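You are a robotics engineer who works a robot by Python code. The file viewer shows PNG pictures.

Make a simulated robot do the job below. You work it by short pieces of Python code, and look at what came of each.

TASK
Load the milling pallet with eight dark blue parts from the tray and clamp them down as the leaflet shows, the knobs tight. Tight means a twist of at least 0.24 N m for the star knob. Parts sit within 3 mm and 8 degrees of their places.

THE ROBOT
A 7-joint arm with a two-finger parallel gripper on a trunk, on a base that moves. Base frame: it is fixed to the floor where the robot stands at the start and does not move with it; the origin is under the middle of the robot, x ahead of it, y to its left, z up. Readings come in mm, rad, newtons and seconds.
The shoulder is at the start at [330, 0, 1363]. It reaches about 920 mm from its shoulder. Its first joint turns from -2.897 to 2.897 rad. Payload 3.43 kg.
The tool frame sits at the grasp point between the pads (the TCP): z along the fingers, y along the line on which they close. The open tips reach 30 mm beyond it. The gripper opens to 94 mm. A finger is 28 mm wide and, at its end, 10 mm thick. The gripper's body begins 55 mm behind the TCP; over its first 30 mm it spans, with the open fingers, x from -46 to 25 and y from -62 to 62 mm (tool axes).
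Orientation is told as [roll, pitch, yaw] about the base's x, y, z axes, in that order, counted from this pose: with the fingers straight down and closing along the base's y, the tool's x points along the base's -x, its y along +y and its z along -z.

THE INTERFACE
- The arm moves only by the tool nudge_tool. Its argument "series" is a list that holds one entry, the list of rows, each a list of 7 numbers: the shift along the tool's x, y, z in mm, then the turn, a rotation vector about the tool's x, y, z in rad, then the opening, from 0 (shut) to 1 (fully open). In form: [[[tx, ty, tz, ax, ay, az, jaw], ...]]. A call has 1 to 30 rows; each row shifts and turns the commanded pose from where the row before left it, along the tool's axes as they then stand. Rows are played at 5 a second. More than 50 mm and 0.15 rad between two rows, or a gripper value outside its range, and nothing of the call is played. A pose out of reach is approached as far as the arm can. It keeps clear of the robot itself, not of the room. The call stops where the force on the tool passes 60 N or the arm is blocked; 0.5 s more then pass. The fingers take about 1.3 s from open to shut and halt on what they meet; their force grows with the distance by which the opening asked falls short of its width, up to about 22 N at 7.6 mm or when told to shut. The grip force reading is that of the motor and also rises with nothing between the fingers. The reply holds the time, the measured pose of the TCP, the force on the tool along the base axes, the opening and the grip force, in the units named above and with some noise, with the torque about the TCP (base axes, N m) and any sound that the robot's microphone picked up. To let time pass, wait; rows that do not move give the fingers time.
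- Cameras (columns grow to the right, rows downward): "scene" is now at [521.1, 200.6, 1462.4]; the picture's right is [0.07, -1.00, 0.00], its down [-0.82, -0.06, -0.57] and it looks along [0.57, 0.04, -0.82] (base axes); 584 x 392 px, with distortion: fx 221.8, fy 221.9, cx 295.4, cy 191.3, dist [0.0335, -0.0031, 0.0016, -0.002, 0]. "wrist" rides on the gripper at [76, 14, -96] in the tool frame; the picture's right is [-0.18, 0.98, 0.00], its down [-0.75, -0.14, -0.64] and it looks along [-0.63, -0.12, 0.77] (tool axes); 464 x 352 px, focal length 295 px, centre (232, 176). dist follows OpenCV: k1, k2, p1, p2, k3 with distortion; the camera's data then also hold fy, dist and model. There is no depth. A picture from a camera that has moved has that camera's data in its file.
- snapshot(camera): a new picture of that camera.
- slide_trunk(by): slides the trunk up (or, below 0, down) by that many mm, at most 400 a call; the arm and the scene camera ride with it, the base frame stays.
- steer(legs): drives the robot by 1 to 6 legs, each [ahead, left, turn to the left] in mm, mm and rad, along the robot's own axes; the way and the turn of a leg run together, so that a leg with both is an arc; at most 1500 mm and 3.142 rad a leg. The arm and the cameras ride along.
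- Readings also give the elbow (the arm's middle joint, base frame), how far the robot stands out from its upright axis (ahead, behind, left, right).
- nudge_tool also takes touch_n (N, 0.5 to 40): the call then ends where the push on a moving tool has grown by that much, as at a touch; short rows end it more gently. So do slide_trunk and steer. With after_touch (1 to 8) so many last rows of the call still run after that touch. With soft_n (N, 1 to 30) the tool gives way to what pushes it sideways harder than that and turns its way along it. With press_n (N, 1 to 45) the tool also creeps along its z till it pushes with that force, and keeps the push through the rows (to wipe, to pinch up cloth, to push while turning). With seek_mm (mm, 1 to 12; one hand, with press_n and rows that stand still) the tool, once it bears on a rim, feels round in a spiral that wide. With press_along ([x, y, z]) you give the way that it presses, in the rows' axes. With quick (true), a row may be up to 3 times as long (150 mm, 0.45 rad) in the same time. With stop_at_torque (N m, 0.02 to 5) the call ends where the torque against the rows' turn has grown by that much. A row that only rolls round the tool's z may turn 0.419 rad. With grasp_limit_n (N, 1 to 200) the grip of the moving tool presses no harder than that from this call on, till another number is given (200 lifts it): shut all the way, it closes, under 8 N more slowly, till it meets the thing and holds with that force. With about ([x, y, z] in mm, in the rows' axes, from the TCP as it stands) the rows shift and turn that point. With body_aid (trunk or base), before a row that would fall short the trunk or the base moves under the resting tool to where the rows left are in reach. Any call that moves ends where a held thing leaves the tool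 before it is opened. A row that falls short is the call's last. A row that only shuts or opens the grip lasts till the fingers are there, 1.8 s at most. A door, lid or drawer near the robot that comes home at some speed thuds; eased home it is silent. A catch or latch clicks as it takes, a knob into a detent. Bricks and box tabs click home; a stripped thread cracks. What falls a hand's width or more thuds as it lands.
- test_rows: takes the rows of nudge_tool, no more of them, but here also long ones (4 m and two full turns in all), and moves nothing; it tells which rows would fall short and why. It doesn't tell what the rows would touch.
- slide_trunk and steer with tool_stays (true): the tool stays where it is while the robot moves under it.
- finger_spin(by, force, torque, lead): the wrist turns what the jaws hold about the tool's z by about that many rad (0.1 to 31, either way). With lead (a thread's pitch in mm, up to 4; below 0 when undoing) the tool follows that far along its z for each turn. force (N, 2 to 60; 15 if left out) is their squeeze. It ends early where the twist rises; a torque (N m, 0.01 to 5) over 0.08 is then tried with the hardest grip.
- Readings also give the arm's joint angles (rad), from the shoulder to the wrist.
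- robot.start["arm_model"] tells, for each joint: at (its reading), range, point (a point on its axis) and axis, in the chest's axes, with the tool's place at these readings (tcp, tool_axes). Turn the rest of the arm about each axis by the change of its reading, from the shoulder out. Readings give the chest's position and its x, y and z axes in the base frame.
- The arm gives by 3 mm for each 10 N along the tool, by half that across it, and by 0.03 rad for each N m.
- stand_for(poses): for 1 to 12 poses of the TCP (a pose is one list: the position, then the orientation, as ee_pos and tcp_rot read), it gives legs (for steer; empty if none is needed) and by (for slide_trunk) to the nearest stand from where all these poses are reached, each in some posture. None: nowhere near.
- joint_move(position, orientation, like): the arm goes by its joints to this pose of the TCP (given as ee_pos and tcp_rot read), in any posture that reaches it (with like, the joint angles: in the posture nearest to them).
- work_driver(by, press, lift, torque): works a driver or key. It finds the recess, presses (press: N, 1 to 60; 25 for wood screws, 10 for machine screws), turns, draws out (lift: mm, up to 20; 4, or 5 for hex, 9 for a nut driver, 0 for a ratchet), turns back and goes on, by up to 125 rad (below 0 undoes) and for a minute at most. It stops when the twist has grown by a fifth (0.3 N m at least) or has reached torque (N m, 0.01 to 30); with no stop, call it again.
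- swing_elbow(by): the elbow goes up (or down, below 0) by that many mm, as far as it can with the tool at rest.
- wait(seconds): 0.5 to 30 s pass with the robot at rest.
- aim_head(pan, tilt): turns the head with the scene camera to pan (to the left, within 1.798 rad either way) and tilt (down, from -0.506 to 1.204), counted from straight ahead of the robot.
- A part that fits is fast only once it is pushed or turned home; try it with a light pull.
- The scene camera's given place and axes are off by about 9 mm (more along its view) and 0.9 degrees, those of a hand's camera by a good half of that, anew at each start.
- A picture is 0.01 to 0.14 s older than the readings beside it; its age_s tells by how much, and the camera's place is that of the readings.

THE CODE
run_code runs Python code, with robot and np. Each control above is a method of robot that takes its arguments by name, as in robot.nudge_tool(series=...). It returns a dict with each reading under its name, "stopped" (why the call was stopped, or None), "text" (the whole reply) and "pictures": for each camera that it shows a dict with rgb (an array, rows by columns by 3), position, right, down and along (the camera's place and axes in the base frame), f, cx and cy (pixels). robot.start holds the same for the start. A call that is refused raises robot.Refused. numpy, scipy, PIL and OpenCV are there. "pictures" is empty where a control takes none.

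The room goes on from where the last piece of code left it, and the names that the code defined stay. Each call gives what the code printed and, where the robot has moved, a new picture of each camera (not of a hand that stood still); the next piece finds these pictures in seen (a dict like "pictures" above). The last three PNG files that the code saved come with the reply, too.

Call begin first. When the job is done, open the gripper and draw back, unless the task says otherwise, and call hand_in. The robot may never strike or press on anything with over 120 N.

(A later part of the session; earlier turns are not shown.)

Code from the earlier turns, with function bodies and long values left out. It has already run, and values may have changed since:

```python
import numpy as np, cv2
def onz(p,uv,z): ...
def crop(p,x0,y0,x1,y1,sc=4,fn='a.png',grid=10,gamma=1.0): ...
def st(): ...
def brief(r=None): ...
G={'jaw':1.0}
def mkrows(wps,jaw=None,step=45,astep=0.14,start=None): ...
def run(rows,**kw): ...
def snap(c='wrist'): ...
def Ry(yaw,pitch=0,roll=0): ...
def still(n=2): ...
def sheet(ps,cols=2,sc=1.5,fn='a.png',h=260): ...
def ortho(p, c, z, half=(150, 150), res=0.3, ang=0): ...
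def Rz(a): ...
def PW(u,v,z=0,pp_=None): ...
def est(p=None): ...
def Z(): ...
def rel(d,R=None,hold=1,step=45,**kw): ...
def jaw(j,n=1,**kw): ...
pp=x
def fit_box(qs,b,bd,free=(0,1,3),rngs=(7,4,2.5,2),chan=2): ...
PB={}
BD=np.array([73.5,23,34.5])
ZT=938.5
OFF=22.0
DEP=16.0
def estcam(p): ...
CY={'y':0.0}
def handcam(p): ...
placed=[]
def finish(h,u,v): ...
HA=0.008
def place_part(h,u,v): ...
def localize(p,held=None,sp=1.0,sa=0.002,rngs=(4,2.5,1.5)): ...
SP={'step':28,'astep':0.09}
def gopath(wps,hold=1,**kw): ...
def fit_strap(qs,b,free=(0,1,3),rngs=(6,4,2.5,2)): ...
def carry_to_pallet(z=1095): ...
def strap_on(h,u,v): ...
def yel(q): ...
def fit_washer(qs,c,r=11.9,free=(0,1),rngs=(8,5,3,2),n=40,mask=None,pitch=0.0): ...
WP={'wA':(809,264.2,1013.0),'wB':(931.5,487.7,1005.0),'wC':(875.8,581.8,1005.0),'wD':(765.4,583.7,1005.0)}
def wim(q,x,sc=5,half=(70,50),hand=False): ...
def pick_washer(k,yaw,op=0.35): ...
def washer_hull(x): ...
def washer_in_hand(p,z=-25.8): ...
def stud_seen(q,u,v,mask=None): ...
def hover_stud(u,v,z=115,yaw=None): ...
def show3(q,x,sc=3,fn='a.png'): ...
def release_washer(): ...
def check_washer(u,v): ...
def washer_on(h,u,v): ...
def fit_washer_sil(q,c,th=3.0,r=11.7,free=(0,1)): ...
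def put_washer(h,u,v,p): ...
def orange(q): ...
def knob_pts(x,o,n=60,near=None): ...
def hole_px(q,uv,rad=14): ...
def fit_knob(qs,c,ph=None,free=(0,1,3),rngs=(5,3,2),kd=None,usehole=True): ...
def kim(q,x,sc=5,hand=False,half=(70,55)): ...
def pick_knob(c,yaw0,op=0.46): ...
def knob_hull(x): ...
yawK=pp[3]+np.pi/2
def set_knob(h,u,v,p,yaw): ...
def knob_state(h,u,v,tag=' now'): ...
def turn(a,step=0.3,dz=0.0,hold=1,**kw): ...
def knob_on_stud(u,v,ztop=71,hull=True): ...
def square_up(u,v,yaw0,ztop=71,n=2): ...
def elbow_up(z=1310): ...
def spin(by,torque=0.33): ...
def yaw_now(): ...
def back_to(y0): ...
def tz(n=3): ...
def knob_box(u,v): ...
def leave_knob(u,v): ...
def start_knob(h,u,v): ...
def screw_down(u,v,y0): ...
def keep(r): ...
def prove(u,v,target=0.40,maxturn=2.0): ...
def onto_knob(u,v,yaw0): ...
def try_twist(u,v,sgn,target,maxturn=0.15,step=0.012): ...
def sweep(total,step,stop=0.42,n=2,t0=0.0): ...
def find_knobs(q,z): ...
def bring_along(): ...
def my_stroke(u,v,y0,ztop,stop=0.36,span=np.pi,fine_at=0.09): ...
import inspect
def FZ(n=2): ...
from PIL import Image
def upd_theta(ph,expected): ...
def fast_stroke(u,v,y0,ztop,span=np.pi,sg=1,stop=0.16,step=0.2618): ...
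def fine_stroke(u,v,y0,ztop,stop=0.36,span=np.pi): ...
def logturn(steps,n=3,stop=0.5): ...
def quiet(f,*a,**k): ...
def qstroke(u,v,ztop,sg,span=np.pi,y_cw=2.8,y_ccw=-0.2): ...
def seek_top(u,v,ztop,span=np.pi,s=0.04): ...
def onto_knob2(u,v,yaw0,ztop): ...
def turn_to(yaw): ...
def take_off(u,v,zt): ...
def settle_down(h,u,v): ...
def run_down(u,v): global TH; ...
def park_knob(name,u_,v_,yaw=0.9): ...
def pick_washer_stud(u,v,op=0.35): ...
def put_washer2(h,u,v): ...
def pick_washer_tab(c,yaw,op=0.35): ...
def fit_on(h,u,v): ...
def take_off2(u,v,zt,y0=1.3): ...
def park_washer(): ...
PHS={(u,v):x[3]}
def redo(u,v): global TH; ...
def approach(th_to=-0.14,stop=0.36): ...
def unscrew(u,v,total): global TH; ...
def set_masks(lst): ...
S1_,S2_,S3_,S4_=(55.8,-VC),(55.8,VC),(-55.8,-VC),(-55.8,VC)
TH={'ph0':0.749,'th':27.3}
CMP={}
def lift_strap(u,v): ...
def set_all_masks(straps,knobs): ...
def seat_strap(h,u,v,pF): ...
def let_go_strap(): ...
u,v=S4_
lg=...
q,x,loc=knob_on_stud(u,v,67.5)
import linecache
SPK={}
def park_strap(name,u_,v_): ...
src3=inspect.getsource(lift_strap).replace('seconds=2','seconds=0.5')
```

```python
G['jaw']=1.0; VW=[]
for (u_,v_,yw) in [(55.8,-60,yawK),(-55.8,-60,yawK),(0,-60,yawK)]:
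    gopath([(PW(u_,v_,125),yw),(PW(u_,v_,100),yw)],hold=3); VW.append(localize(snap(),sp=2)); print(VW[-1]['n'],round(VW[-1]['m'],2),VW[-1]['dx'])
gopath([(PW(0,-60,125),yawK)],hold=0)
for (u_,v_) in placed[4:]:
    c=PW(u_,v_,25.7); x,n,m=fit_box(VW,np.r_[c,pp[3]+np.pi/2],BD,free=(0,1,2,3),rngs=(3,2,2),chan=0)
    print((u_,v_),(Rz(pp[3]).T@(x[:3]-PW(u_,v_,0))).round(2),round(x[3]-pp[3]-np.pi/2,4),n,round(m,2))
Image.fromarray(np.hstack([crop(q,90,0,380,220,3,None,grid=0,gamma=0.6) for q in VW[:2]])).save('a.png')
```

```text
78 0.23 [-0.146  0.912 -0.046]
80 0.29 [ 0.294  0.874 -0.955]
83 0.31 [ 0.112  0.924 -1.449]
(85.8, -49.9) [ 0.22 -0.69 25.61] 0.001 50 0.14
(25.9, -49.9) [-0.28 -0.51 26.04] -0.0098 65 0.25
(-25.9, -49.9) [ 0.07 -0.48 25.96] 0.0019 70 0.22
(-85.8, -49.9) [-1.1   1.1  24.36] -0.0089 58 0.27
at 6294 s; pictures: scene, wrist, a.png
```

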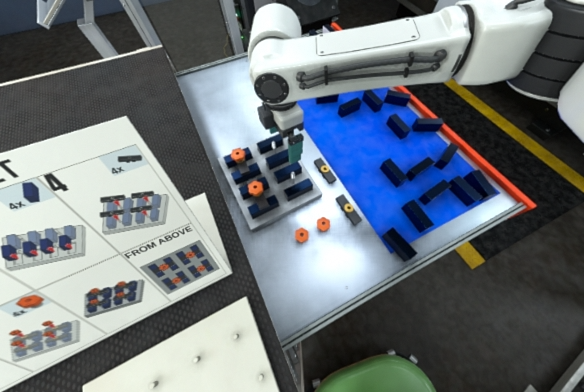

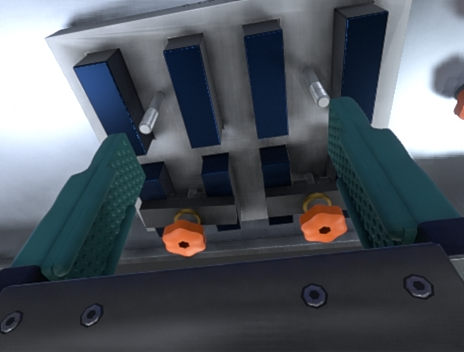

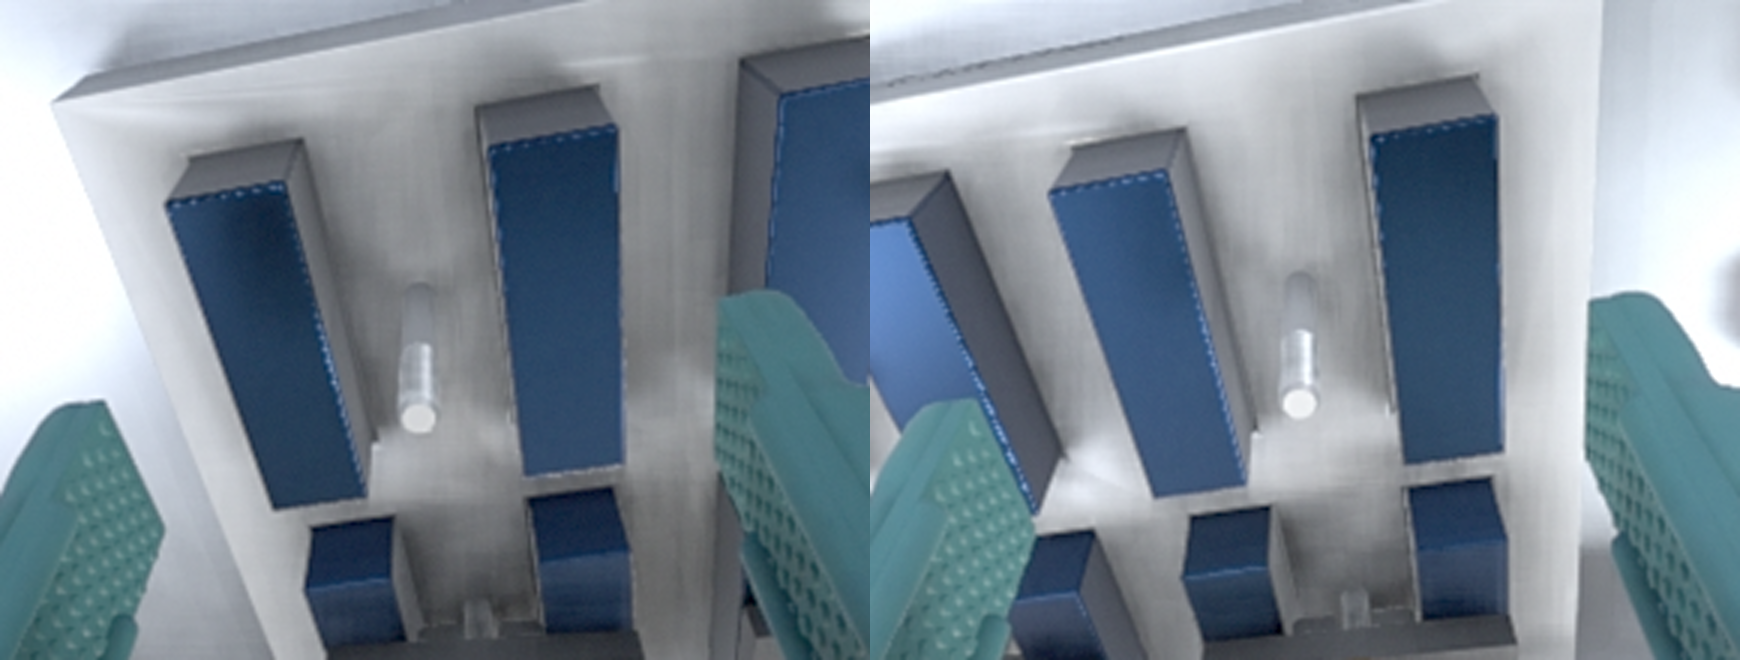

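```python
def lift_part(u,v):
    h={}; yawP=pp[3]+np.pi/2-HA; G['jaw']=0.39; P_,_=est()
    gopath([((P_[0],P_[1],max(P_[2],PW(0,0,118)[2])),yaw_now()),(PW(u,v-OFF,118),yawP),(PW(u,v-OFF,85),yawP)],hold=2)
    for it in range(4):
        q=localize(snap(),sp=1.5); tl=Rz(pp[3]).T@(q['P']-PW(u,v-OFF,0))
        if it>0 and np.abs(tl[:2]).max()<0.7: break
        run(mkrows([(PW(u,v-OFF,64),Ry(yawP))],start=(q['P'],q['R']),step=10)+[Z()]*2)
    print(' tool',tl,q['n'],round(q['m'],2))
    r=rel([0,0,25.7-DEP+29-tl[2]],hold=0,step=4,touch_n=3)
    if r.get('stopped'): raise RuntimeError('touch on the way down')
    still(1); jaw(0.0); still(2); h['w']=st()['width']; print(' grip',h['w'],st()['wrist_force']); assert 22.3<h['w']<24.8
    q=localize(snap(),sp=1.5); tl=Rz(pp[3]).T@(q['P']-PW(u,v-OFF,0)); print(' gripped at',tl); h['tl']=tl
    h['Pgrasp']=np.array([0,0,ZT-0.75-(25.7-tl[2])]); placed.remove((u,v))
    for k in range(3):
        r=run([[0,0,-3,0,0,0,0.0]]*4,touch_n=8)
        if not r.get('stopped'): break
    rel([0,0,PW(0,0,118)[2]-est()[0][2]],step=20,hold=0); return h
h=lift_part(85.8,-49.9)
yw=pp[3]
gopath([(PW(48,-152,118),yw),(PW(48,-152,50),yw)],hold=0)
r=rel([0,0,-16],step=4,hold=0,touch_n=3); assert not r.get('stopped')
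r=rel([0,0,-20],step=1.5,hold=0,touch_n=3); assert r.get('stopped')
for i in range(8):
    Fb,Tb,Pb=FZ(2)
    if Fb[2]>3: break
    run([[0,0,0.5,0,0,0,0.0],Z()])
q=estcam(snap()); PPK=q['P'].copy(); print(i,Fb,PPK)
jaw(0.39); still(2); rel([0,0,25],step=10,hold=0); rel([0,0,80],hold=1); elbow_up()
```

```text
tool [ 0.055 -0.04  64.49 ] 56 0.22
 grip 23.5 [-0.5, 1.2, 0.1]
 gripped at [-0.05  -0.009 37.11 ]
STOPPED: stopped in row 9: the force on the tool changed by as much as was asked; the commanded pos
4 [-1.2 -1.5  4.1] [1338.296  -42.683  947.989]
at 6322 s; pictures: scene, wrist
```

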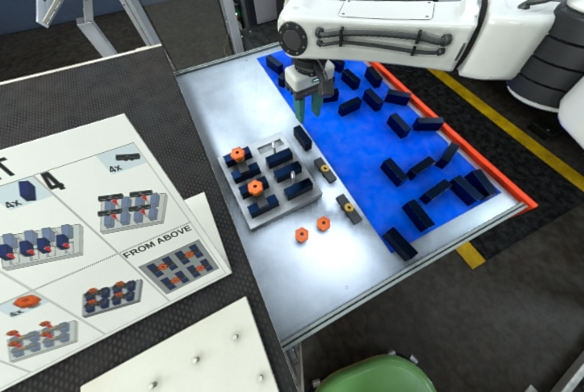

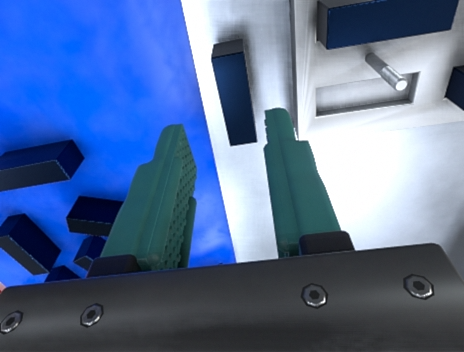

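```python
def move_part(a,b):
    global h
    h=lift_part(*a); ok=place_part(h,*b); print('placed',ok)
    if ok: finish(h,*b); elbow_up()
    return ok
ok=move_part((-25.9,-49.9),(85.8,-49.9))
```

```text
tool [-0.007 -0.56  64.113] 90 0.22
 grip 23.6 [-0.2, -0.1, 0.2]
 gripped at [ 0.316 -0.269 38.871]
in hand [ 21.268   0.275 -13.171   0.008] 8 0.05
 high [ 2.5    3.662 70.576] 68 0.21 [ 0.521  1.142 -0.161]
 low [-1.779 -1.462  5.221] -0.0004 44 0.33 [ 0.567  1.104 -0.953]
 low [ 0.914 -0.275  4.332] -0.0007 41 0.34 [ 0.071  1.163 -0.428]
 low [-0.736 -0.579  4.107] -0.0004 45 0.34 [ 0.382  1.376 -0.562]
STOPPED: stopped in row 9: the force on the tool changed by as much as was asked; the commanded pos
 end [ 0.225 -2.219 -7.996] -0.001 22 0.44 [-0.1, 0.8, -2.7]
placed True
at 6342 s; pictures: scene, wrist
```

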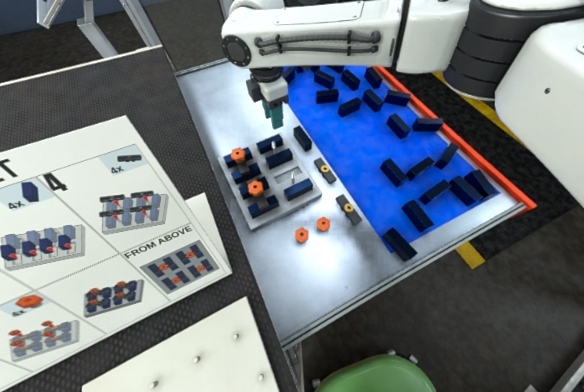

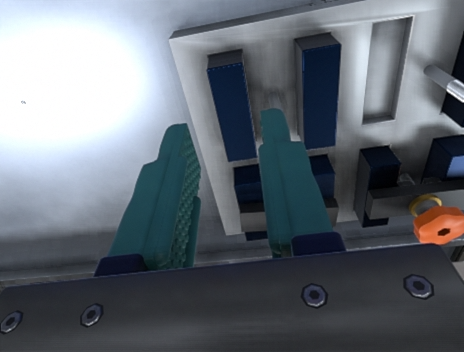

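```python
ok=move_part((25.9,-49.9),(-25.9,-49.9)); assert ok
ok=move_part((-85.8,-49.9),(25.9,-49.9)); assert ok
```

```text
tool [ 0.012 -0.549 64.633] 68 0.21
 grip 23.8 [-2.1, -0.8, 0.6]
 gripped at [ 0.214  0.387 39.321]
in hand [ 20.952   0.202 -13.621   0.008] 12 0.19
 high [ 0.864 -0.887 69.08 ] 109 0.16 [ 0.787  1.054 -1.679]
 low [-0.091 -1.42   6.026] 0.0027 70 0.12 [ 1.017  0.503 -0.857]
 low [-0.825 -0.099  4.695] 0.0027 68 0.1 [-0.144  1.033 -0.51 ]
 low [0.656 0.307 3.721] 0.0026 63 0.1 [ 0.598 -0.046 -1.076]
STOPPED: stopped in row 5: the force on the tool changed by as much as was asked; the commanded pos
 end [ 0.457  0.26  -0.487] 0.0027 59 0.11 [0.3, -0.8, -0.7]
NOTE: the tool went since the first touch: [0.0, 0.1, 0.0]
STOPPED: stopped in row 5: it sank and bears again, or is held from two sides; the commanded pose i
 seek [-0.084 -0.3   -9.336] 0.0266 52 0.1 [0.5, -2.0, -0.6] [ 0.379  0.589 -0.36 ] stopped in row 5: it sank and bears again, or is held from two sides; the commanded pose is now the measured one
placed True
 tool [-0.087 -0.608 63.747] 59 0.31
 grip 23.7 [-1.2, -0.9, -0.6]
 gripped at [-0.084 -0.098 37.329]
in hand [ 21.65    0.529 -11.629   0.008] 12 0.29
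 high [ 0.728  1.397 69.892] 90 0.16 [ 0.695  0.347 -0.076]
 low [ 0.003 -0.642  6.682] 0.003 63 0.29 [ 0.395  0.462 -0.756]
 low [ 0.15  -0.826  3.709] 0.0027 59 0.3 [ 0.36   0.94  -0.506]
 low [-0.463 -0.387  3.957] 0.0014 60 0.31 [-0.05   0.43  -0.536]
STOPPED: stopped in row 4: the force on the tool changed by as much as was asked; the commanded pos
 end [ 0.433 -0.502 -0.114] 0.0018 56 0.27 [-0.7, -0.6, -0.8]
NOTE: the tool went since the first touch: [-0.2, -0.6, -8.7]
STOPPED: stopped in row 5: it sank and bears again, or is held from two sides; the commanded pose i
 seek [-0.148 -0.973 -8.861] 0.0053 47 0.25 [-1.7, 0.6, -1.1] [ 1.002  1.064 -0.262] stopped in row 5: it sank and bears again, or is held from two sides; the commanded pose is now the measured one
placed True
at 6397 s; pictures: scene, wrist
```

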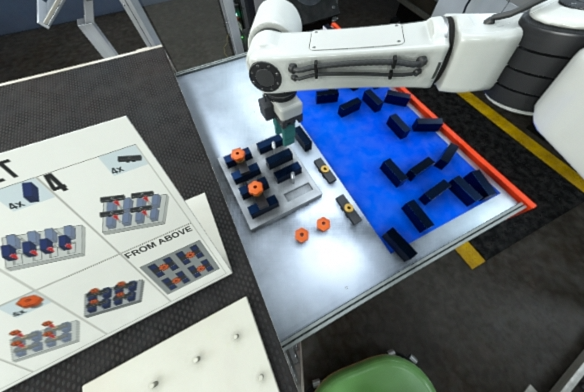

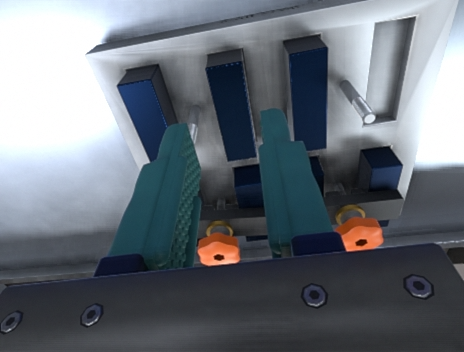

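```python
yw=pp[3]; G['jaw']=0.42; ztp=PPK[2]-11.6
gopath([(PW(48,-152,120),yw),(np.r_[PPK[:2],PPK[2]+45],yw)],hold=3)
b0=np.r_[PPK[:2]-OFF*Ry(yw)[:2,0],ztp,yw]
q=estcam(snap()); x,n,m=fit_box([q],b0,BD,rngs=(5,3,2)); print(x[:4],b0,n,round(m,2)); assert n>15 and np.abs(x[:2]-b0[:2]).max()<4
Pg=np.r_[x[:2]+OFF*Ry(yw)[:2,0],q['P'][2]-20]; run(mkrows([(Pg,Ry(yw))],start=(q['P'],q['R']),step=10)+[Z()]*2)
r=rel([0,0,PPK[2]+1.0-est()[0][2]],hold=0,step=5,touch_n=3); assert not r.get('stopped')
still(1); jaw(0.0); still(2); h={'w':st()['width']}; print(h,st()['wrist_force']); assert 22.3<h['w']<24.8
h['Pgrasp']=np.array([0,0,ZT-0.75-(ztp-est()[0][2])])
rel([0,0,20],step=10,hold=0); rel([0,0,PW(0,0,118)[2]-est()[0][2]],step=25,hold=0)
ok=place_part(h,-85.8,-49.9); print(ok)
if ok: finish(h,-85.8,-49.9); elbow_up()
```

```text
[1358.264  -37.866  936.389    0.211] [1359.841  -38.228  936.389    0.204] 31 0.09
{'w': 23.8} [0.7, -0.4, 0.3]
in hand [ 22.056   0.672 -11.522   0.008] 11 0.33
 high [ 1.33  -1.53  71.282] 72 0.27 [ 0.564 -0.141 -0.142]
 low [0.231 0.208 6.311] -0.0005 41 0.23 [ 1.181 -0.478 -1.069]
STOPPED: stopped in row 6: the force on the tool changed by as much as was asked; the commanded pos
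 end [-0.098  0.659  1.132] -0.0021 39 0.35 [-0.2, -1.0, -0.6]
NOTE: the tool went since the first touch: [0.2, -2.4, -8.0]
STOPPED: stopped in row 5: it sank and bears again, or is held from two sides; the commanded pose i
 seek [-0.7   -0.816 -6.373] 0.0 28 0.25 [0.6, 0.6, -2.2] [-0.081 -0.086 -0.823] stopped in row 5: it sank and bears again, or is held from two sides; the commanded pose is now the measured one
True
at 6423 s; pictures: scene, wrist
```

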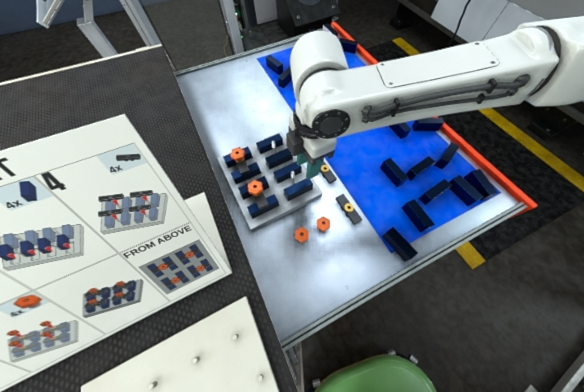

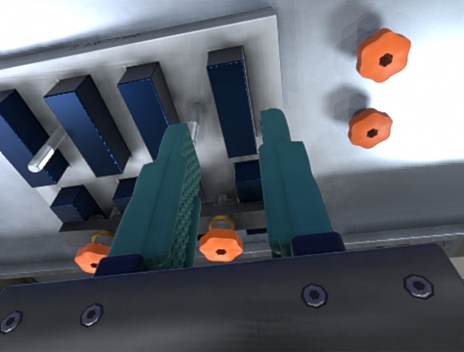

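```python
G['jaw']=1.0; VW2=[]
for (u_,v_,yw) in [(-55.8,-60,yawK),(0,-60,yawK),(55.8,-60,yawK),(-100,-60,yawK)]:
    gopath([(PW(u_,v_,100),yw)],hold=3); VW2.append(localize(snap(),sp=2)); print(VW2[-1]['n'],round(VW2[-1]['m'],2),VW2[-1]['dx'])
gopath([(PW(-60,-80,125),yawK)],hold=0)
for (u_,v_) in sorted(placed[4:]):
    c=PW(u_,v_,25.7); x,n,m=fit_box(VW2,np.r_[c,pp[3]+np.pi/2],BD,free=(0,1,2,3),rngs=(3,2,2),chan=0)
    print((u_,v_),(Rz(pp[3]).T@(x[:3]-PW(u_,v_,0))).round(2),round(x[3]-pp[3]-np.pi/2,4),n,round(m,2))
Image.fromarray(np.hstack([crop(q,90,0,380,220,3,None,grid=0,gamma=0.6) for q in (VW2[2],VW2[0])])).save('a.png')
```

```text
77 0.26 [-0.124  0.323  0.109]
76 0.3 [ 0.06   1.009 -0.211]
74 0.19 [ 0.211  1.098 -0.172]
79 0.13 [-0.199 -0.686 -0.544]
(-85.8, -49.9) [-0.07  0.11 25.57] -0.0015 73 0.33
(-25.9, -49.9) [-0.23  0.01 25.99] 0.0127 92 0.23
(25.9, -49.9) [ 0.05 -1.1  26.07] 0.0074 69 0.21
(85.8, -49.9) [ 0.03  0.05 25.75] 0.0004 53 0.14
at 6430 s; pictures: scene, wrist, a.png
```

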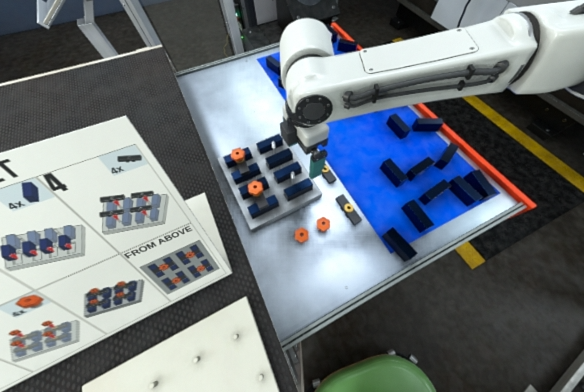

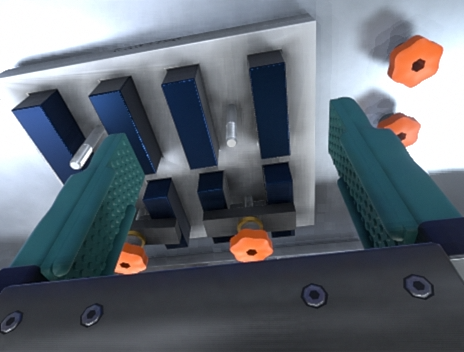

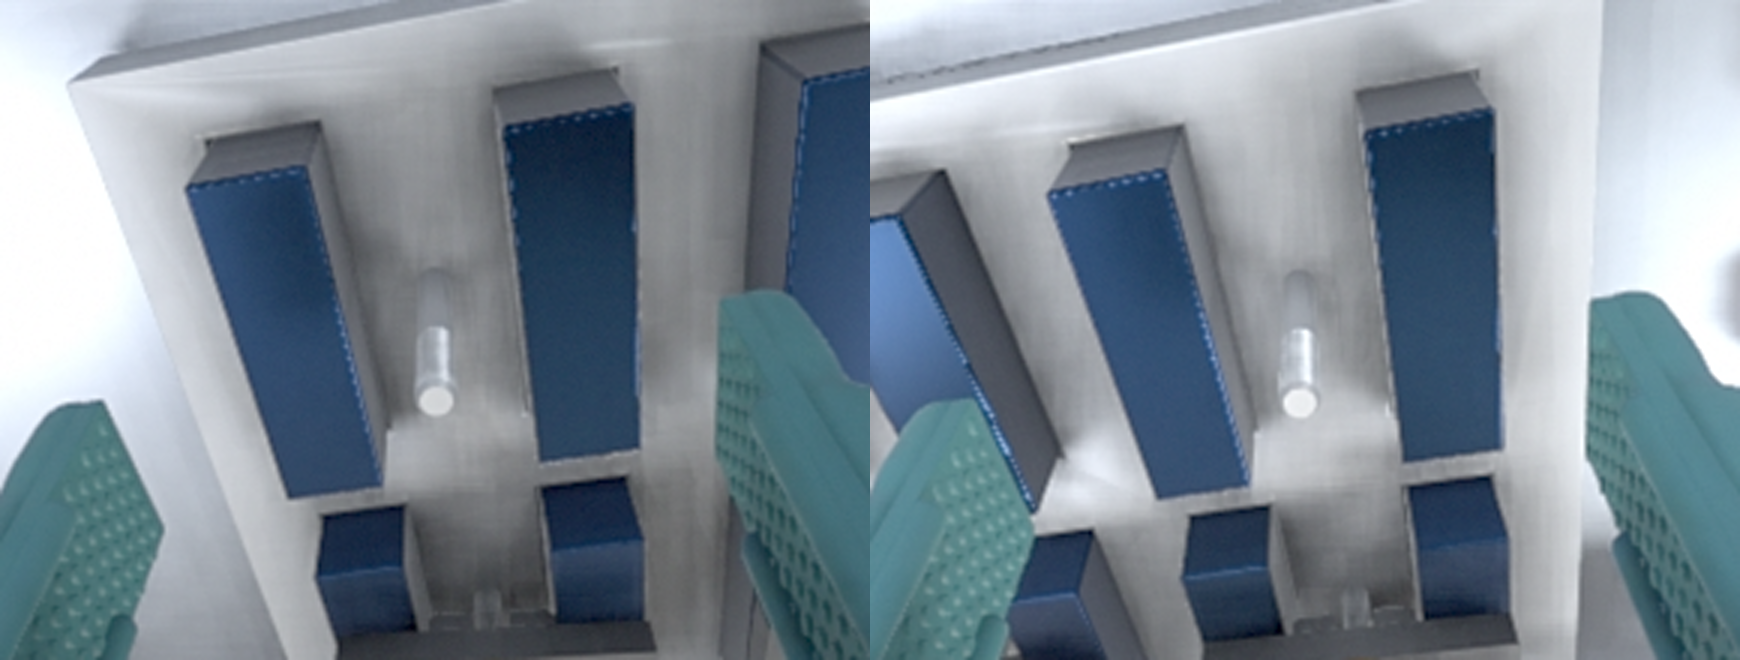

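```python
def fetch_strap(name):
    S_=SPK[name]; yw=pp[3]; G['jaw']=0.42; P_,_=est()
    gopath([((P_[0],P_[1],max(P_[2],PW(0,0,120)[2])),yaw_now()),(np.r_[S_[:2],PW(0,0,120)[2]],yw),(S_+[0,0,45],yw)],hold=2); elbow_up()
    b0=np.r_[S_[:2],920.3,yw]
    q=estcam(snap()); b,n,m=fit_strap([q],b0,rngs=(4,2.5,2)); print(b,n,round(m,2))
    run(mkrows([(np.r_[b[:2],957.6],Ry(yw))],start=(q['P'],q['R']),step=10)+[Z()]*3)
    q=estcam(snap()); b,n,m=fit_strap([q],b,rngs=(4,2.5,2)); d=np.r_[b[:2],937.0]-q['P']; print(b,n,round(m,2),d); assert np.abs(d[:2]).max()<3
    r=rel(d,hold=0,step=4,touch_n=3); assert not r.get('stopped')
    still(2); zt_=920.3-est()[0][2]; jaw(0.0); still(3); print('grip',st()['width'],st()['wrist_force'],zt_); assert 20<st()['width']<26
    rel([0,0,6],step=3,hold=0); rel([0,0,14],step=5,hold=2); p=snap()
    hb,n,m=fit_strap([handcam(p)],[0,0,zt_,0.004],free=(0,1)); print('in hand',hb,n,round(m,2))
    x,n,m=fit_washer([handcam(p)],[hb[0],hb[1],zt_+3],rngs=(4,3,2)); print('washer',x[:3],n,round(m,2))
    rel([0,0,PW(0,0,120)[2]-est()[0][2]],step=14,hold=0)
    return dict(hb=hb,pF=[0.75*hb[0]+0.25*(x[0]-0.7)-0.2,0.1,zt_])
def check_stack(s_):
    G['jaw']=1.0; yw=yawK; off=Rz(yw-pp[3])@np.array([-12.,0,0])
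    gopath([(PW(s_[0],s_[1],130),yw),(PW(s_[0]+off[0],s_[1]+off[1],104),yw)],hold=3); q=localize(snap(),sp=2); CMP[s_,'c']=q
    b,n,m=fit_strap([q],np.r_[PW(*s_,38),pp[3]],rngs=(4,2.5,2)); x,n2,m2=fit_washer([q],PW(*s_,41),rngs=(4,3,2))
    print(s_,'strap',(Rz(pp[3]).T@(b[:3]-PW(*s_,0))).round(2),round(b[3]-pp[3],3),n,round(m,2),'washer',(Rz(pp[3]).T@(x[:3]-PW(*s_,0))).round(2),n2,round(m2,2))
    rel([0,0,25],hold=0); return crop(q,130,10,330,190,4,None,grid=0,gamma=0.7)
hs=fetch_strap('s1'); e=seat_strap(hs,*S1_,hs['pF']); assert e[2]<42
let_go_strap(); set_all_masks([S1_,S2_,S4_],[S2_,S4_])
hs=fetch_strap('s3'); e=seat_strap(hs,*S3_,hs['pF']); assert e[2]<42
let_go_strap(); set_all_masks([S1_,S2_,S3_,S4_],[S2_,S4_])
Image.fromarray(np.hstack([check_stack(S1_),check_stack(S3_)])).save('a.png')
```

```text
[1231.346  -63.326  920.3      0.213] 34 0.13
[1232.298  -63.296  920.3      0.216] 35 0.15 [  1.631   0.165 -19.95 ]
grip 23.9 [0.5, 0.6, 0.7] -16.475551824850754
in hand [ -0.326   0.492 -16.476   0.004] 23 0.13
washer [  0.621  -0.103 -13.476] 19 0.4
NOTE: heard: thud
STOPPED: stopped in row 3: the held thing left the tool; the commanded pose is now the measured one
Traceback (most recent call last):
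  File "code197", line 5, in seat_strap
    try: gopath([((P_[0],P_[1],max(P_[2],PW(0,0,120)[2])),yw),(PW(u,v,120),yw),(PW(u,v,102),yw)],hold=2)
         ~~~~~~^^^^^^^^^^^^^^^^^^^^^^^^^^^^^^^^^^^^^^^^^^^^^^^^^^^^^^^^^^^^^^^^^^^^^^^^^^^^^^^^^^^^^^^^^
  File "code63", line 15, in gopath
    r=run(rows[i:i+30],**kw)
  File "code9", line 5, in run
    r=keep(robot.nudge_tool(series=[rows[i:i+30]],**kw))
  File "code109", line 10, in keep
    if 'left the tool' in r['stopped']: raise RuntimeError('DROPPED')
                                        ^^^^^^^^^^^^^^^^^^^^^^^^^^^^^
RuntimeError: DROPPED
at 6446 s; pictures: scene, wrist
```

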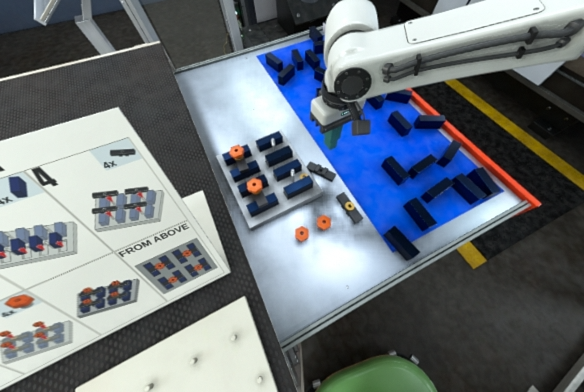

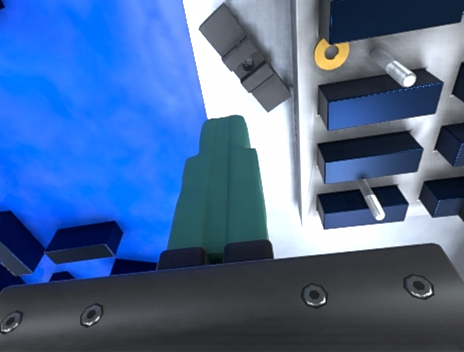

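```python
r=robot.nudge_tool(series=[[[0,0,0,0,0,0,1.0]]]); keep(r); G['jaw']=1.0; still(2); brief()
set_all_masks([S2_,S4_],[S2_,S4_])
qa=localize(snap(),sp=2); print(qa['n'],qa['m'],qa['dx'])
gopath([(PW(-55.8,-85,100),yawK)],hold=3); qb=localize(snap(),sp=2); print(qb['n'],qb['m'],qb['dx'])
gopath([(PW(-40,-140,80),yawK)],hold=3); qc=estcam(snap())
sheet([qa,qb,qc],cols=2,sc=2,fn='a.png',h=250)
```

```text
t 6448.4 pos [1233.4, -63.1, 1043.1] rot [0.006, 0.001, 0.202] F [-0.2, 0.4, 0.0] T [0.04, 0.01, 0.01] w 94.2 g 0.0 q [0.84, 1.588, -1.873, 2.007, 1.461, -1.288, 0.972] elb [1018.5, -317.4, 1345.1]
50 0.3039877981147553 [0.644 0.442 0.275]
76 0.2053535819517705 [ 0.011  0.221 -0.238]
at 6454 s; pictures: scene, wrist, a.png
```

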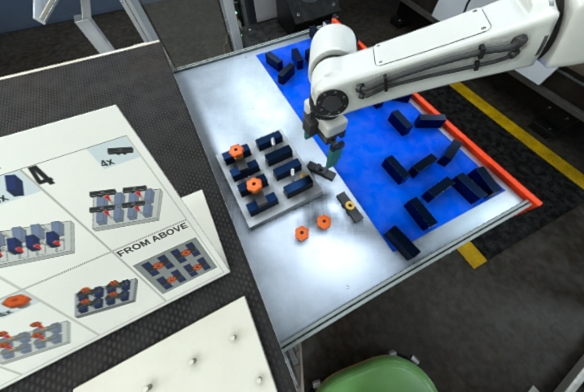

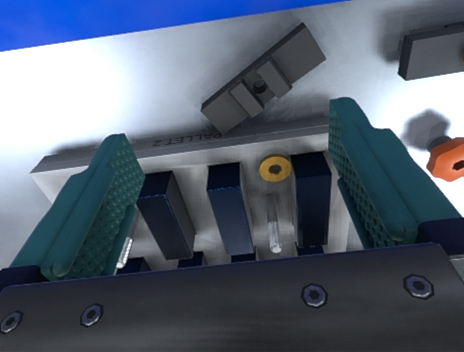

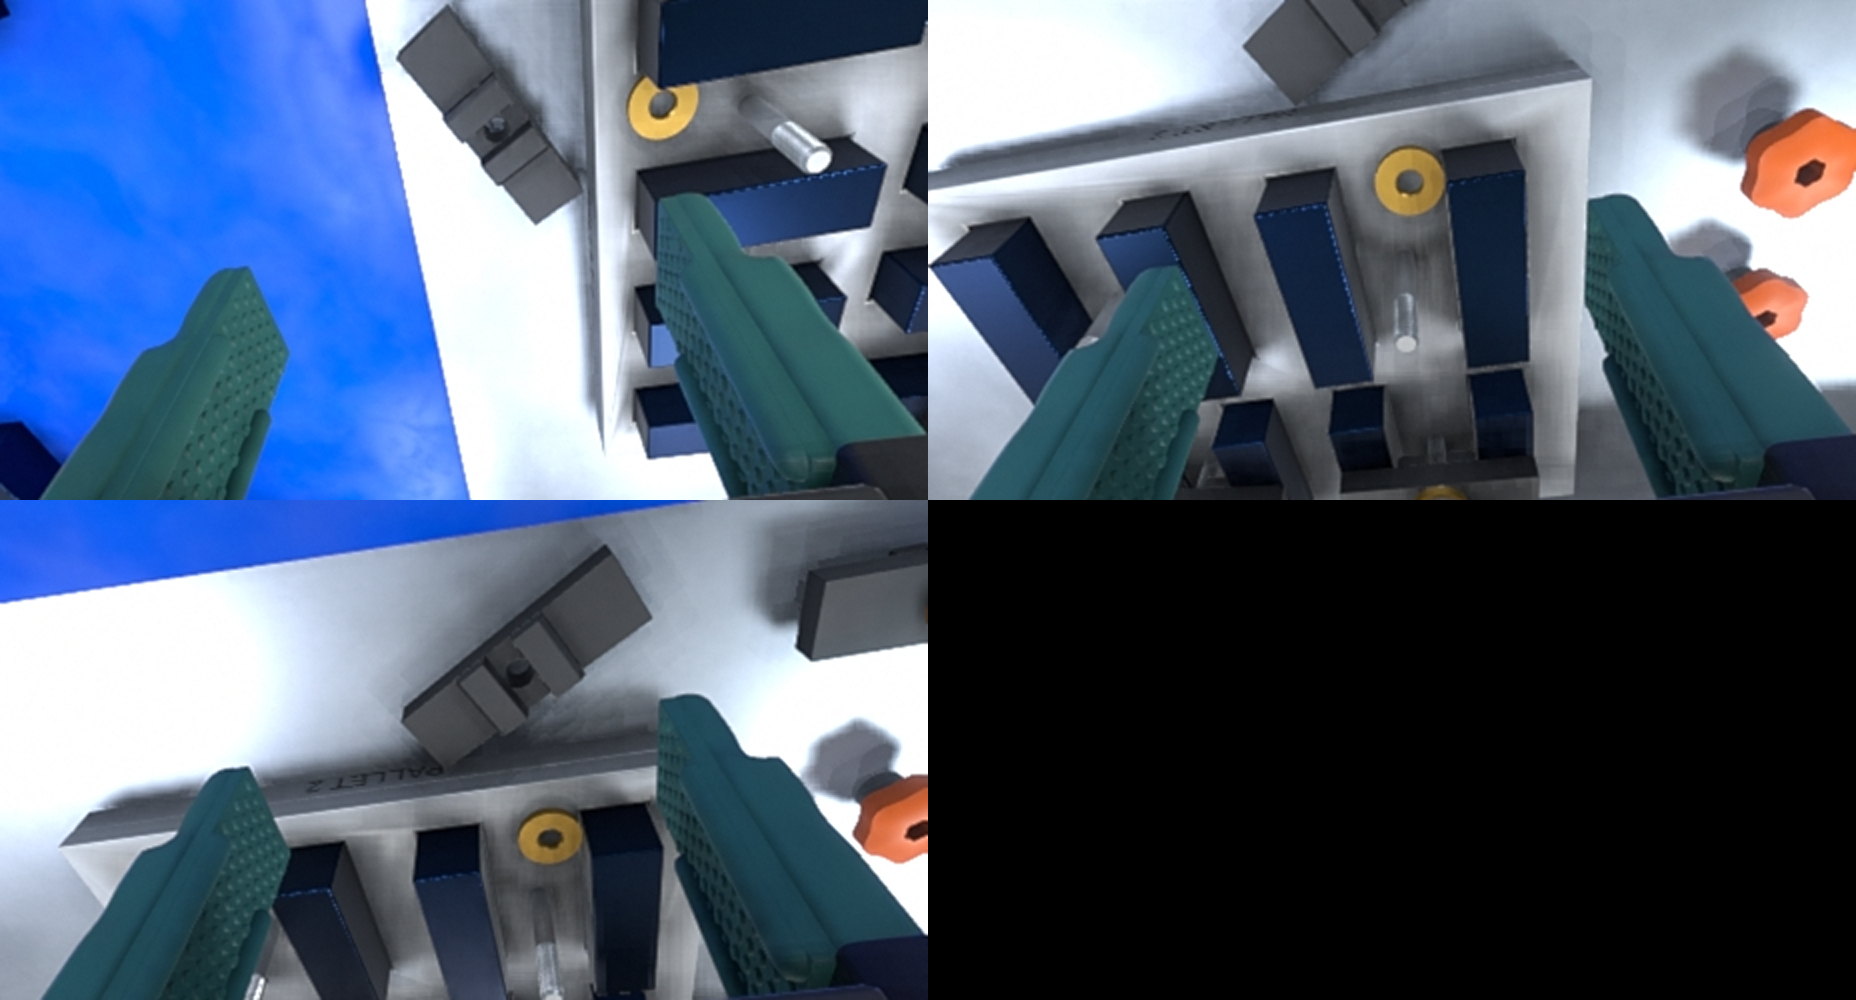

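```python
w0=onz(qb,np.array([241,91.]),pp[2]+3); x,n,m=fit_washer([qb],w0,rngs=(5,3,2)); WX=x[:3].copy(); print('washer',(Rz(pp[3]).T@(x[:3]-PW(0,0,0))).round(2),n,round(m,2))
w1=onz(qc,np.array([275,168.]),pp[2]+3); x,n,m=fit_washer([qc],w1,rngs=(5,3,2)); print('washer',(Rz(pp[3]).T@(x[:3]-PW(0,0,0))).round(2),n,round(m,2))
zs=901+12
cs=[onz(qc,np.array(c_),zs) for c_ in [(201.5,109.5),(222,134.5),(326,59),(305,28)]]
for c_ in cs: print((Rz(pp[3]).T@(c_-PW(0,0,0))).round(1))
c0=np.mean(cs,0); d=(cs[0]+cs[1]-cs[2]-cs[3]); b0=np.r_[c0,np.arctan2(d[1],d[0])]
b,n,m=fit_strap([qc],b0,rngs=(4,2.5,2)); print(b0,b,n,m,(Rz(pp[3]).T@(b[:3]-PW(0,0,0))).round(1),b[3]-pp[3]); FS=b.copy()
gopath([(PW(-40,-140,130),yawK)],hold=0)
ps=snap('scene')
us=np.arange(-400,300,0.8); vs=np.arange(150,-450,-0.8); U_,V_=np.meshgrid(us,vs)
Xw=np.c_[U_.ravel(),V_.ravel(),np.full(U_.size,-8.)]@Rz(pp[3]).T+pp[:3]
```

```text
washer [-62.38 -79.66   3.  ] 31 0.32
washer [-63.17 -80.12   3.  ] 35 0.28
[ -18.3 -128.9  -11.4]
[ -28.4 -107.   -11.4]
[-101.3 -149.2  -11.4]
[ -88.8 -169.   -11.4]
[1230.303  -50.967  913.       0.725] [1230.433  -51.199  913.       0.729] 36 0.16885663789328342 [ -59.1 -138.8  -11.4] 0.5253931278878603
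at 6455 s; pictures: scene, wrist
```

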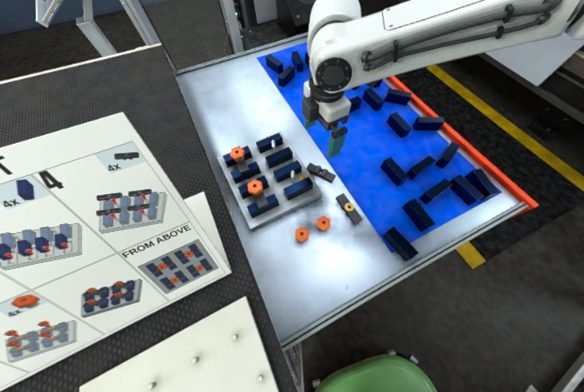

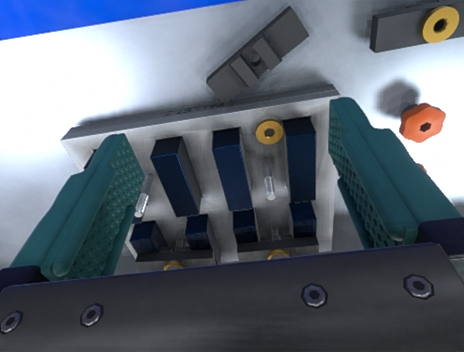

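```python
G['jaw']=0.0; yw=pp[3]
gopath([(PW(-56.5,-81,125),yw),(PW(-56.5,-81,90),yw)],hold=3)
for it in range(4):
    q=localize(snap(),sp=1.5); tl=Rz(pp[3]).T@(q['P']-PW(-56.5,-81,0)); print(tl,q['n'],round(q['m'],2))
    if it>0 and np.abs(tl[:2]).max()<0.8: break
    run(mkrows([(PW(-56.5,-81,62),Ry(yw))],start=(q['P'],q['R']),step=8)+[Z()]*2)
r=rel([0,0,27-tl[2]],hold=0,step=2.5,touch_n=3); print(r.get('stopped'))
q=localize(snap(),sp=1.5); tl=Rz(pp[3]).T@(q['P']-PW(-56.5,-81,0)); print(tl,st()['wrist_force'])
assert 29.5<tl[2]<34
r=keep(robot.nudge_tool(series=[[Z()]*4],press_n=3))
dl=Ry(yw).T@(Rz(pp[3])@np.array([3.0,-10.5,0]))/7
r=keep(robot.nudge_tool(series=[[[dl[0],dl[1],0,0,0,0,0.0]]*7],press_n=3)); brief()
rel([0,0,40],step=10,hold=0); jaw(0.6); rel([0,0,10],hold=3)
q=localize(snap(),sp=2); x,n,m=fit_washer([q],PW(-59.5,-90,3),rngs=(8,5,3,2)); WX=x[:3].copy(); print('washer',(Rz(pp[3]).T@(x[:3]-PW(0,0,0))).round(2),n,round(m,2),q['dx'])
Image.fromarray(wim(q,x)).save('a.png')
```

```text
[-1.541  0.6   88.466] 40 0.3
[ 0.911  0.866 63.32 ] 36 0.37
[ 0.098  0.099 61.988] 27 0.29
STOPPED: stopped in row 13: the force on the tool changed by as much as was asked; the commanded po
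stopped in row 13: the force on the tool changed by as much as was asked; the commanded pose now lies on the row's line, as far along as the tool got
[-1.411 -0.11  33.213] [0.0, 0.2, 1.9]
t 6467.2 pos [1226.1, -4.8, 957.3] rot [0.003, 0.0, 0.201] F [-0.3, 0.1, 3.7] T [0.03, 0.07, -0.02] w 0.1 g 17.3 q [0.682, 1.433, -2.03, 1.899, 1.274, -1.187, 1.098] elb [1048.9, -269.2, 1296.7]
washer [-58.86 -89.5    3.  ] 28 0.16 [ 0.846 -0.214 -1.42 ]
at 6471 s; pictures: scene, wrist, a.png
```

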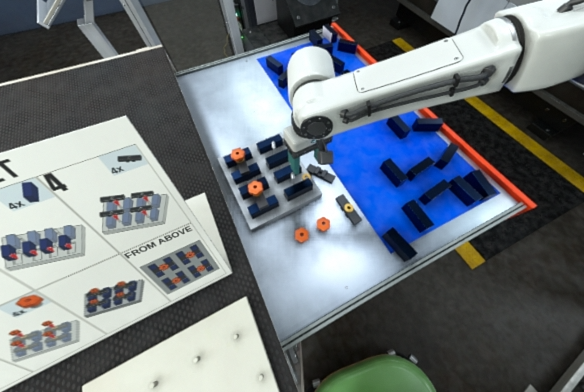

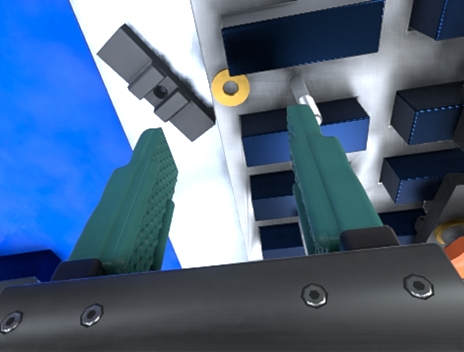

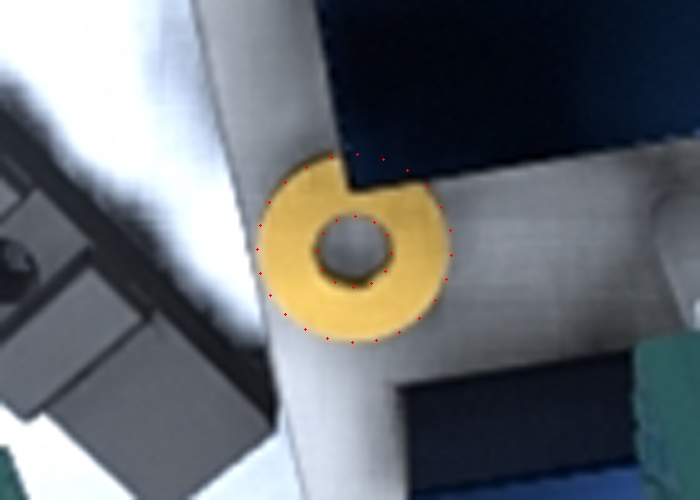

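```python
G['jaw']=0.32; yw=pp[3]; wu,wv=-57.8,-89.5
for it in range(5):
    q=localize(snap(),sp=1.5); tl=Rz(pp[3]).T@(q['P']-PW(wu,wv,0)); print(tl,q['n'],round(q['m'],2))
    if it>0 and np.abs(tl[:2]).max()<0.7: break
    run(mkrows([(PW(wu,wv,62),Ry(yw))],start=(q['P'],q['R']),step=8)+[Z()]*3)
r=rel([0,0,40-tl[2]],hold=2,step=3,touch_n=3); assert not r.get('stopped')
q=localize(snap(),sp=1.5); tl=Rz(pp[3]).T@(q['P']-PW(wu,wv,0)); print(tl,q['n'],round(q['m'],2))
if np.abs(tl[:2]).max()>0.9: rel(-Rz(pp[3])@np.r_[tl[:2],0],hold=2)
r=rel([0,0,24-tl[2]],hold=0,step=1.5,touch_n=2.5); assert r.get('stopped')
q=localize(snap(),sp=1.5); tl=Rz(pp[3]).T@(q['P']-PW(wu,wv,0)); print(tl,st()['wrist_force']); assert tl[2]<30.3
jaw(0.0); still(3); print('grip',st()['width'],st()['wrist_force']); assert 19<st()['width']<26
run([[0,0,-3,0,0,0,0.0]]*12+[Z()],touch_n=5); p=snap(); print(washer_in_hand(p,z=-25.5),st()['width'])
def lay_washer(name,u_,v_,yw):
    old=dict(SP); SP['step']=25; z_=est()[0][2]-pp[2]
    try: gopath([(PW(u_,v_,z_),yw),(PW(u_,v_,30),yw)],hold=0)
    finally: SP.update(old)
    assert st()['width']>18
    r=rel([0,0,-12],step=4,hold=0,touch_n=2.5); assert not r.get('stopped')
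    r=rel([0,0,-22],step=1.5,hold=0,touch_n=2.5); assert r.get('stopped')
    jaw(0.35); still(2); rel([0,0,25],step=10,hold=2); q=estcam(snap()); x,n,m=fit_washer([q],np.r_[q['P'][:2],904.2]); print(x,n,m); WP[name]=tuple(x[:3])
    rel([0,0,80],hold=0); elbow_up()
gopath([(PW(wu,-150,66),yw)],hold=0)
lay_washer('w1',40,-150,yw)
```

```text
[ 3.697 -1.984 82.754] 52 0.33
[-0.78   0.031 61.936] 48 0.45
[ 0.247 -0.418 63.031] 46 0.44
[ 0.847 -0.235 37.992] 41 0.47
STOPPED: stopped in row 9: the force on the tool changed by as much as was asked; the commanded pos
[ 1.604 -0.108 29.093] [-0.8, -1.5, 2.3]
grip 20.4 [0.9, -0.6, 1.1]
washer [ -2.436   0.7   -25.5  ] 8 0.16 hole [ -2.846   0.061 -25.5     4.4  ] 32 0.27
[ -2.436   0.38  -25.5    11.9     0.   ] 20.4
STOPPED: stopped in row 11: the force on the tool changed by as much as was asked; the commanded po
[1328.984  -43.674  904.2     11.9      0.   ] 34 0.6002917284786051
at 6493 s; pictures: scene, wrist
```

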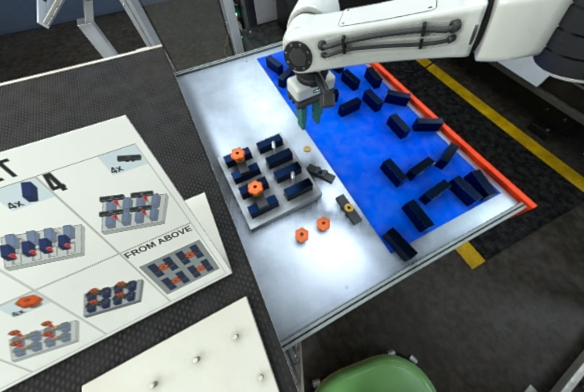

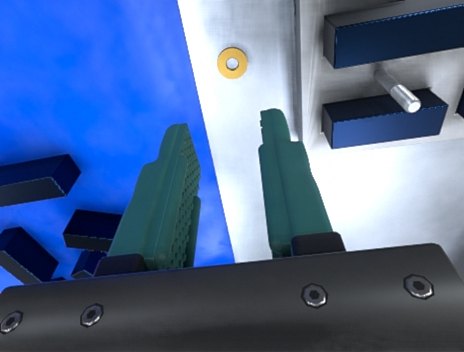

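```python
hw=pick_washer_tab(np.r_[SPK['s3'][:2],923.3],yawK)
rel([0,0,10],hold=0); old=dict(SP); SP['step']=25
gopath([(PW(-150,-160,66),yawK),(PW(100,-150,66),yawK)],hold=0); SP.update(old)
lay_washer('w2',100,-150,yawK)
gopath([(PW(0,0,150),yawK)],hold=2)
ps=snap('scene'); im=ortho(ps,PW(-50,-200,0),912,half=(350,300),res=0.8,ang=pp[3]); im=np.ascontiguousarray(im)
for u_ in range(-350,301,50):
    y_=int((300-u_)/0.8); cv2.line(im,(0,y_),(8,y_),(255,0,0),1); cv2.putText(im,str(u_),(10,y_+4),0,.4,(255,0,0),1)
for v_ in range(-450,101,50):
    x_=int((100-v_)/0.8); cv2.line(im,(x_,0),(x_,8),(255,0,0),1); cv2.putText(im,str(v_),(x_-12,20),0,.4,(255,0,0),1)
Image.fromarray(im).save('a.png')
```

```text
hover [1102.89   -78.173  923.3     11.9      0.   ] 34 0.32
second [1103.572  -79.447  923.3     11.9      0.   ] [ 0.122 -0.637] 34 0.44
STOPPED: stopped in row 11: the force on the tool changed by as much as was asked; the commanded po
tool above washer top 24.842566047851733 [0.3, -0.1, 1.0]
grip 21.9 22.6 [0.6, -0.6, 0.9]
washer [ -0.039   0.627 -25.5  ] 18 0.53 hole [ -0.231   0.175 -25.5     4.365] 32 0.17
STOPPED: stopped in row 11: the force on the tool changed by as much as was asked; the commanded po
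[1388.106  -29.581  904.2     11.9      0.   ] 34 0.47013929324006165
at 6521 s; pictures: scene, wrist, a.png
```

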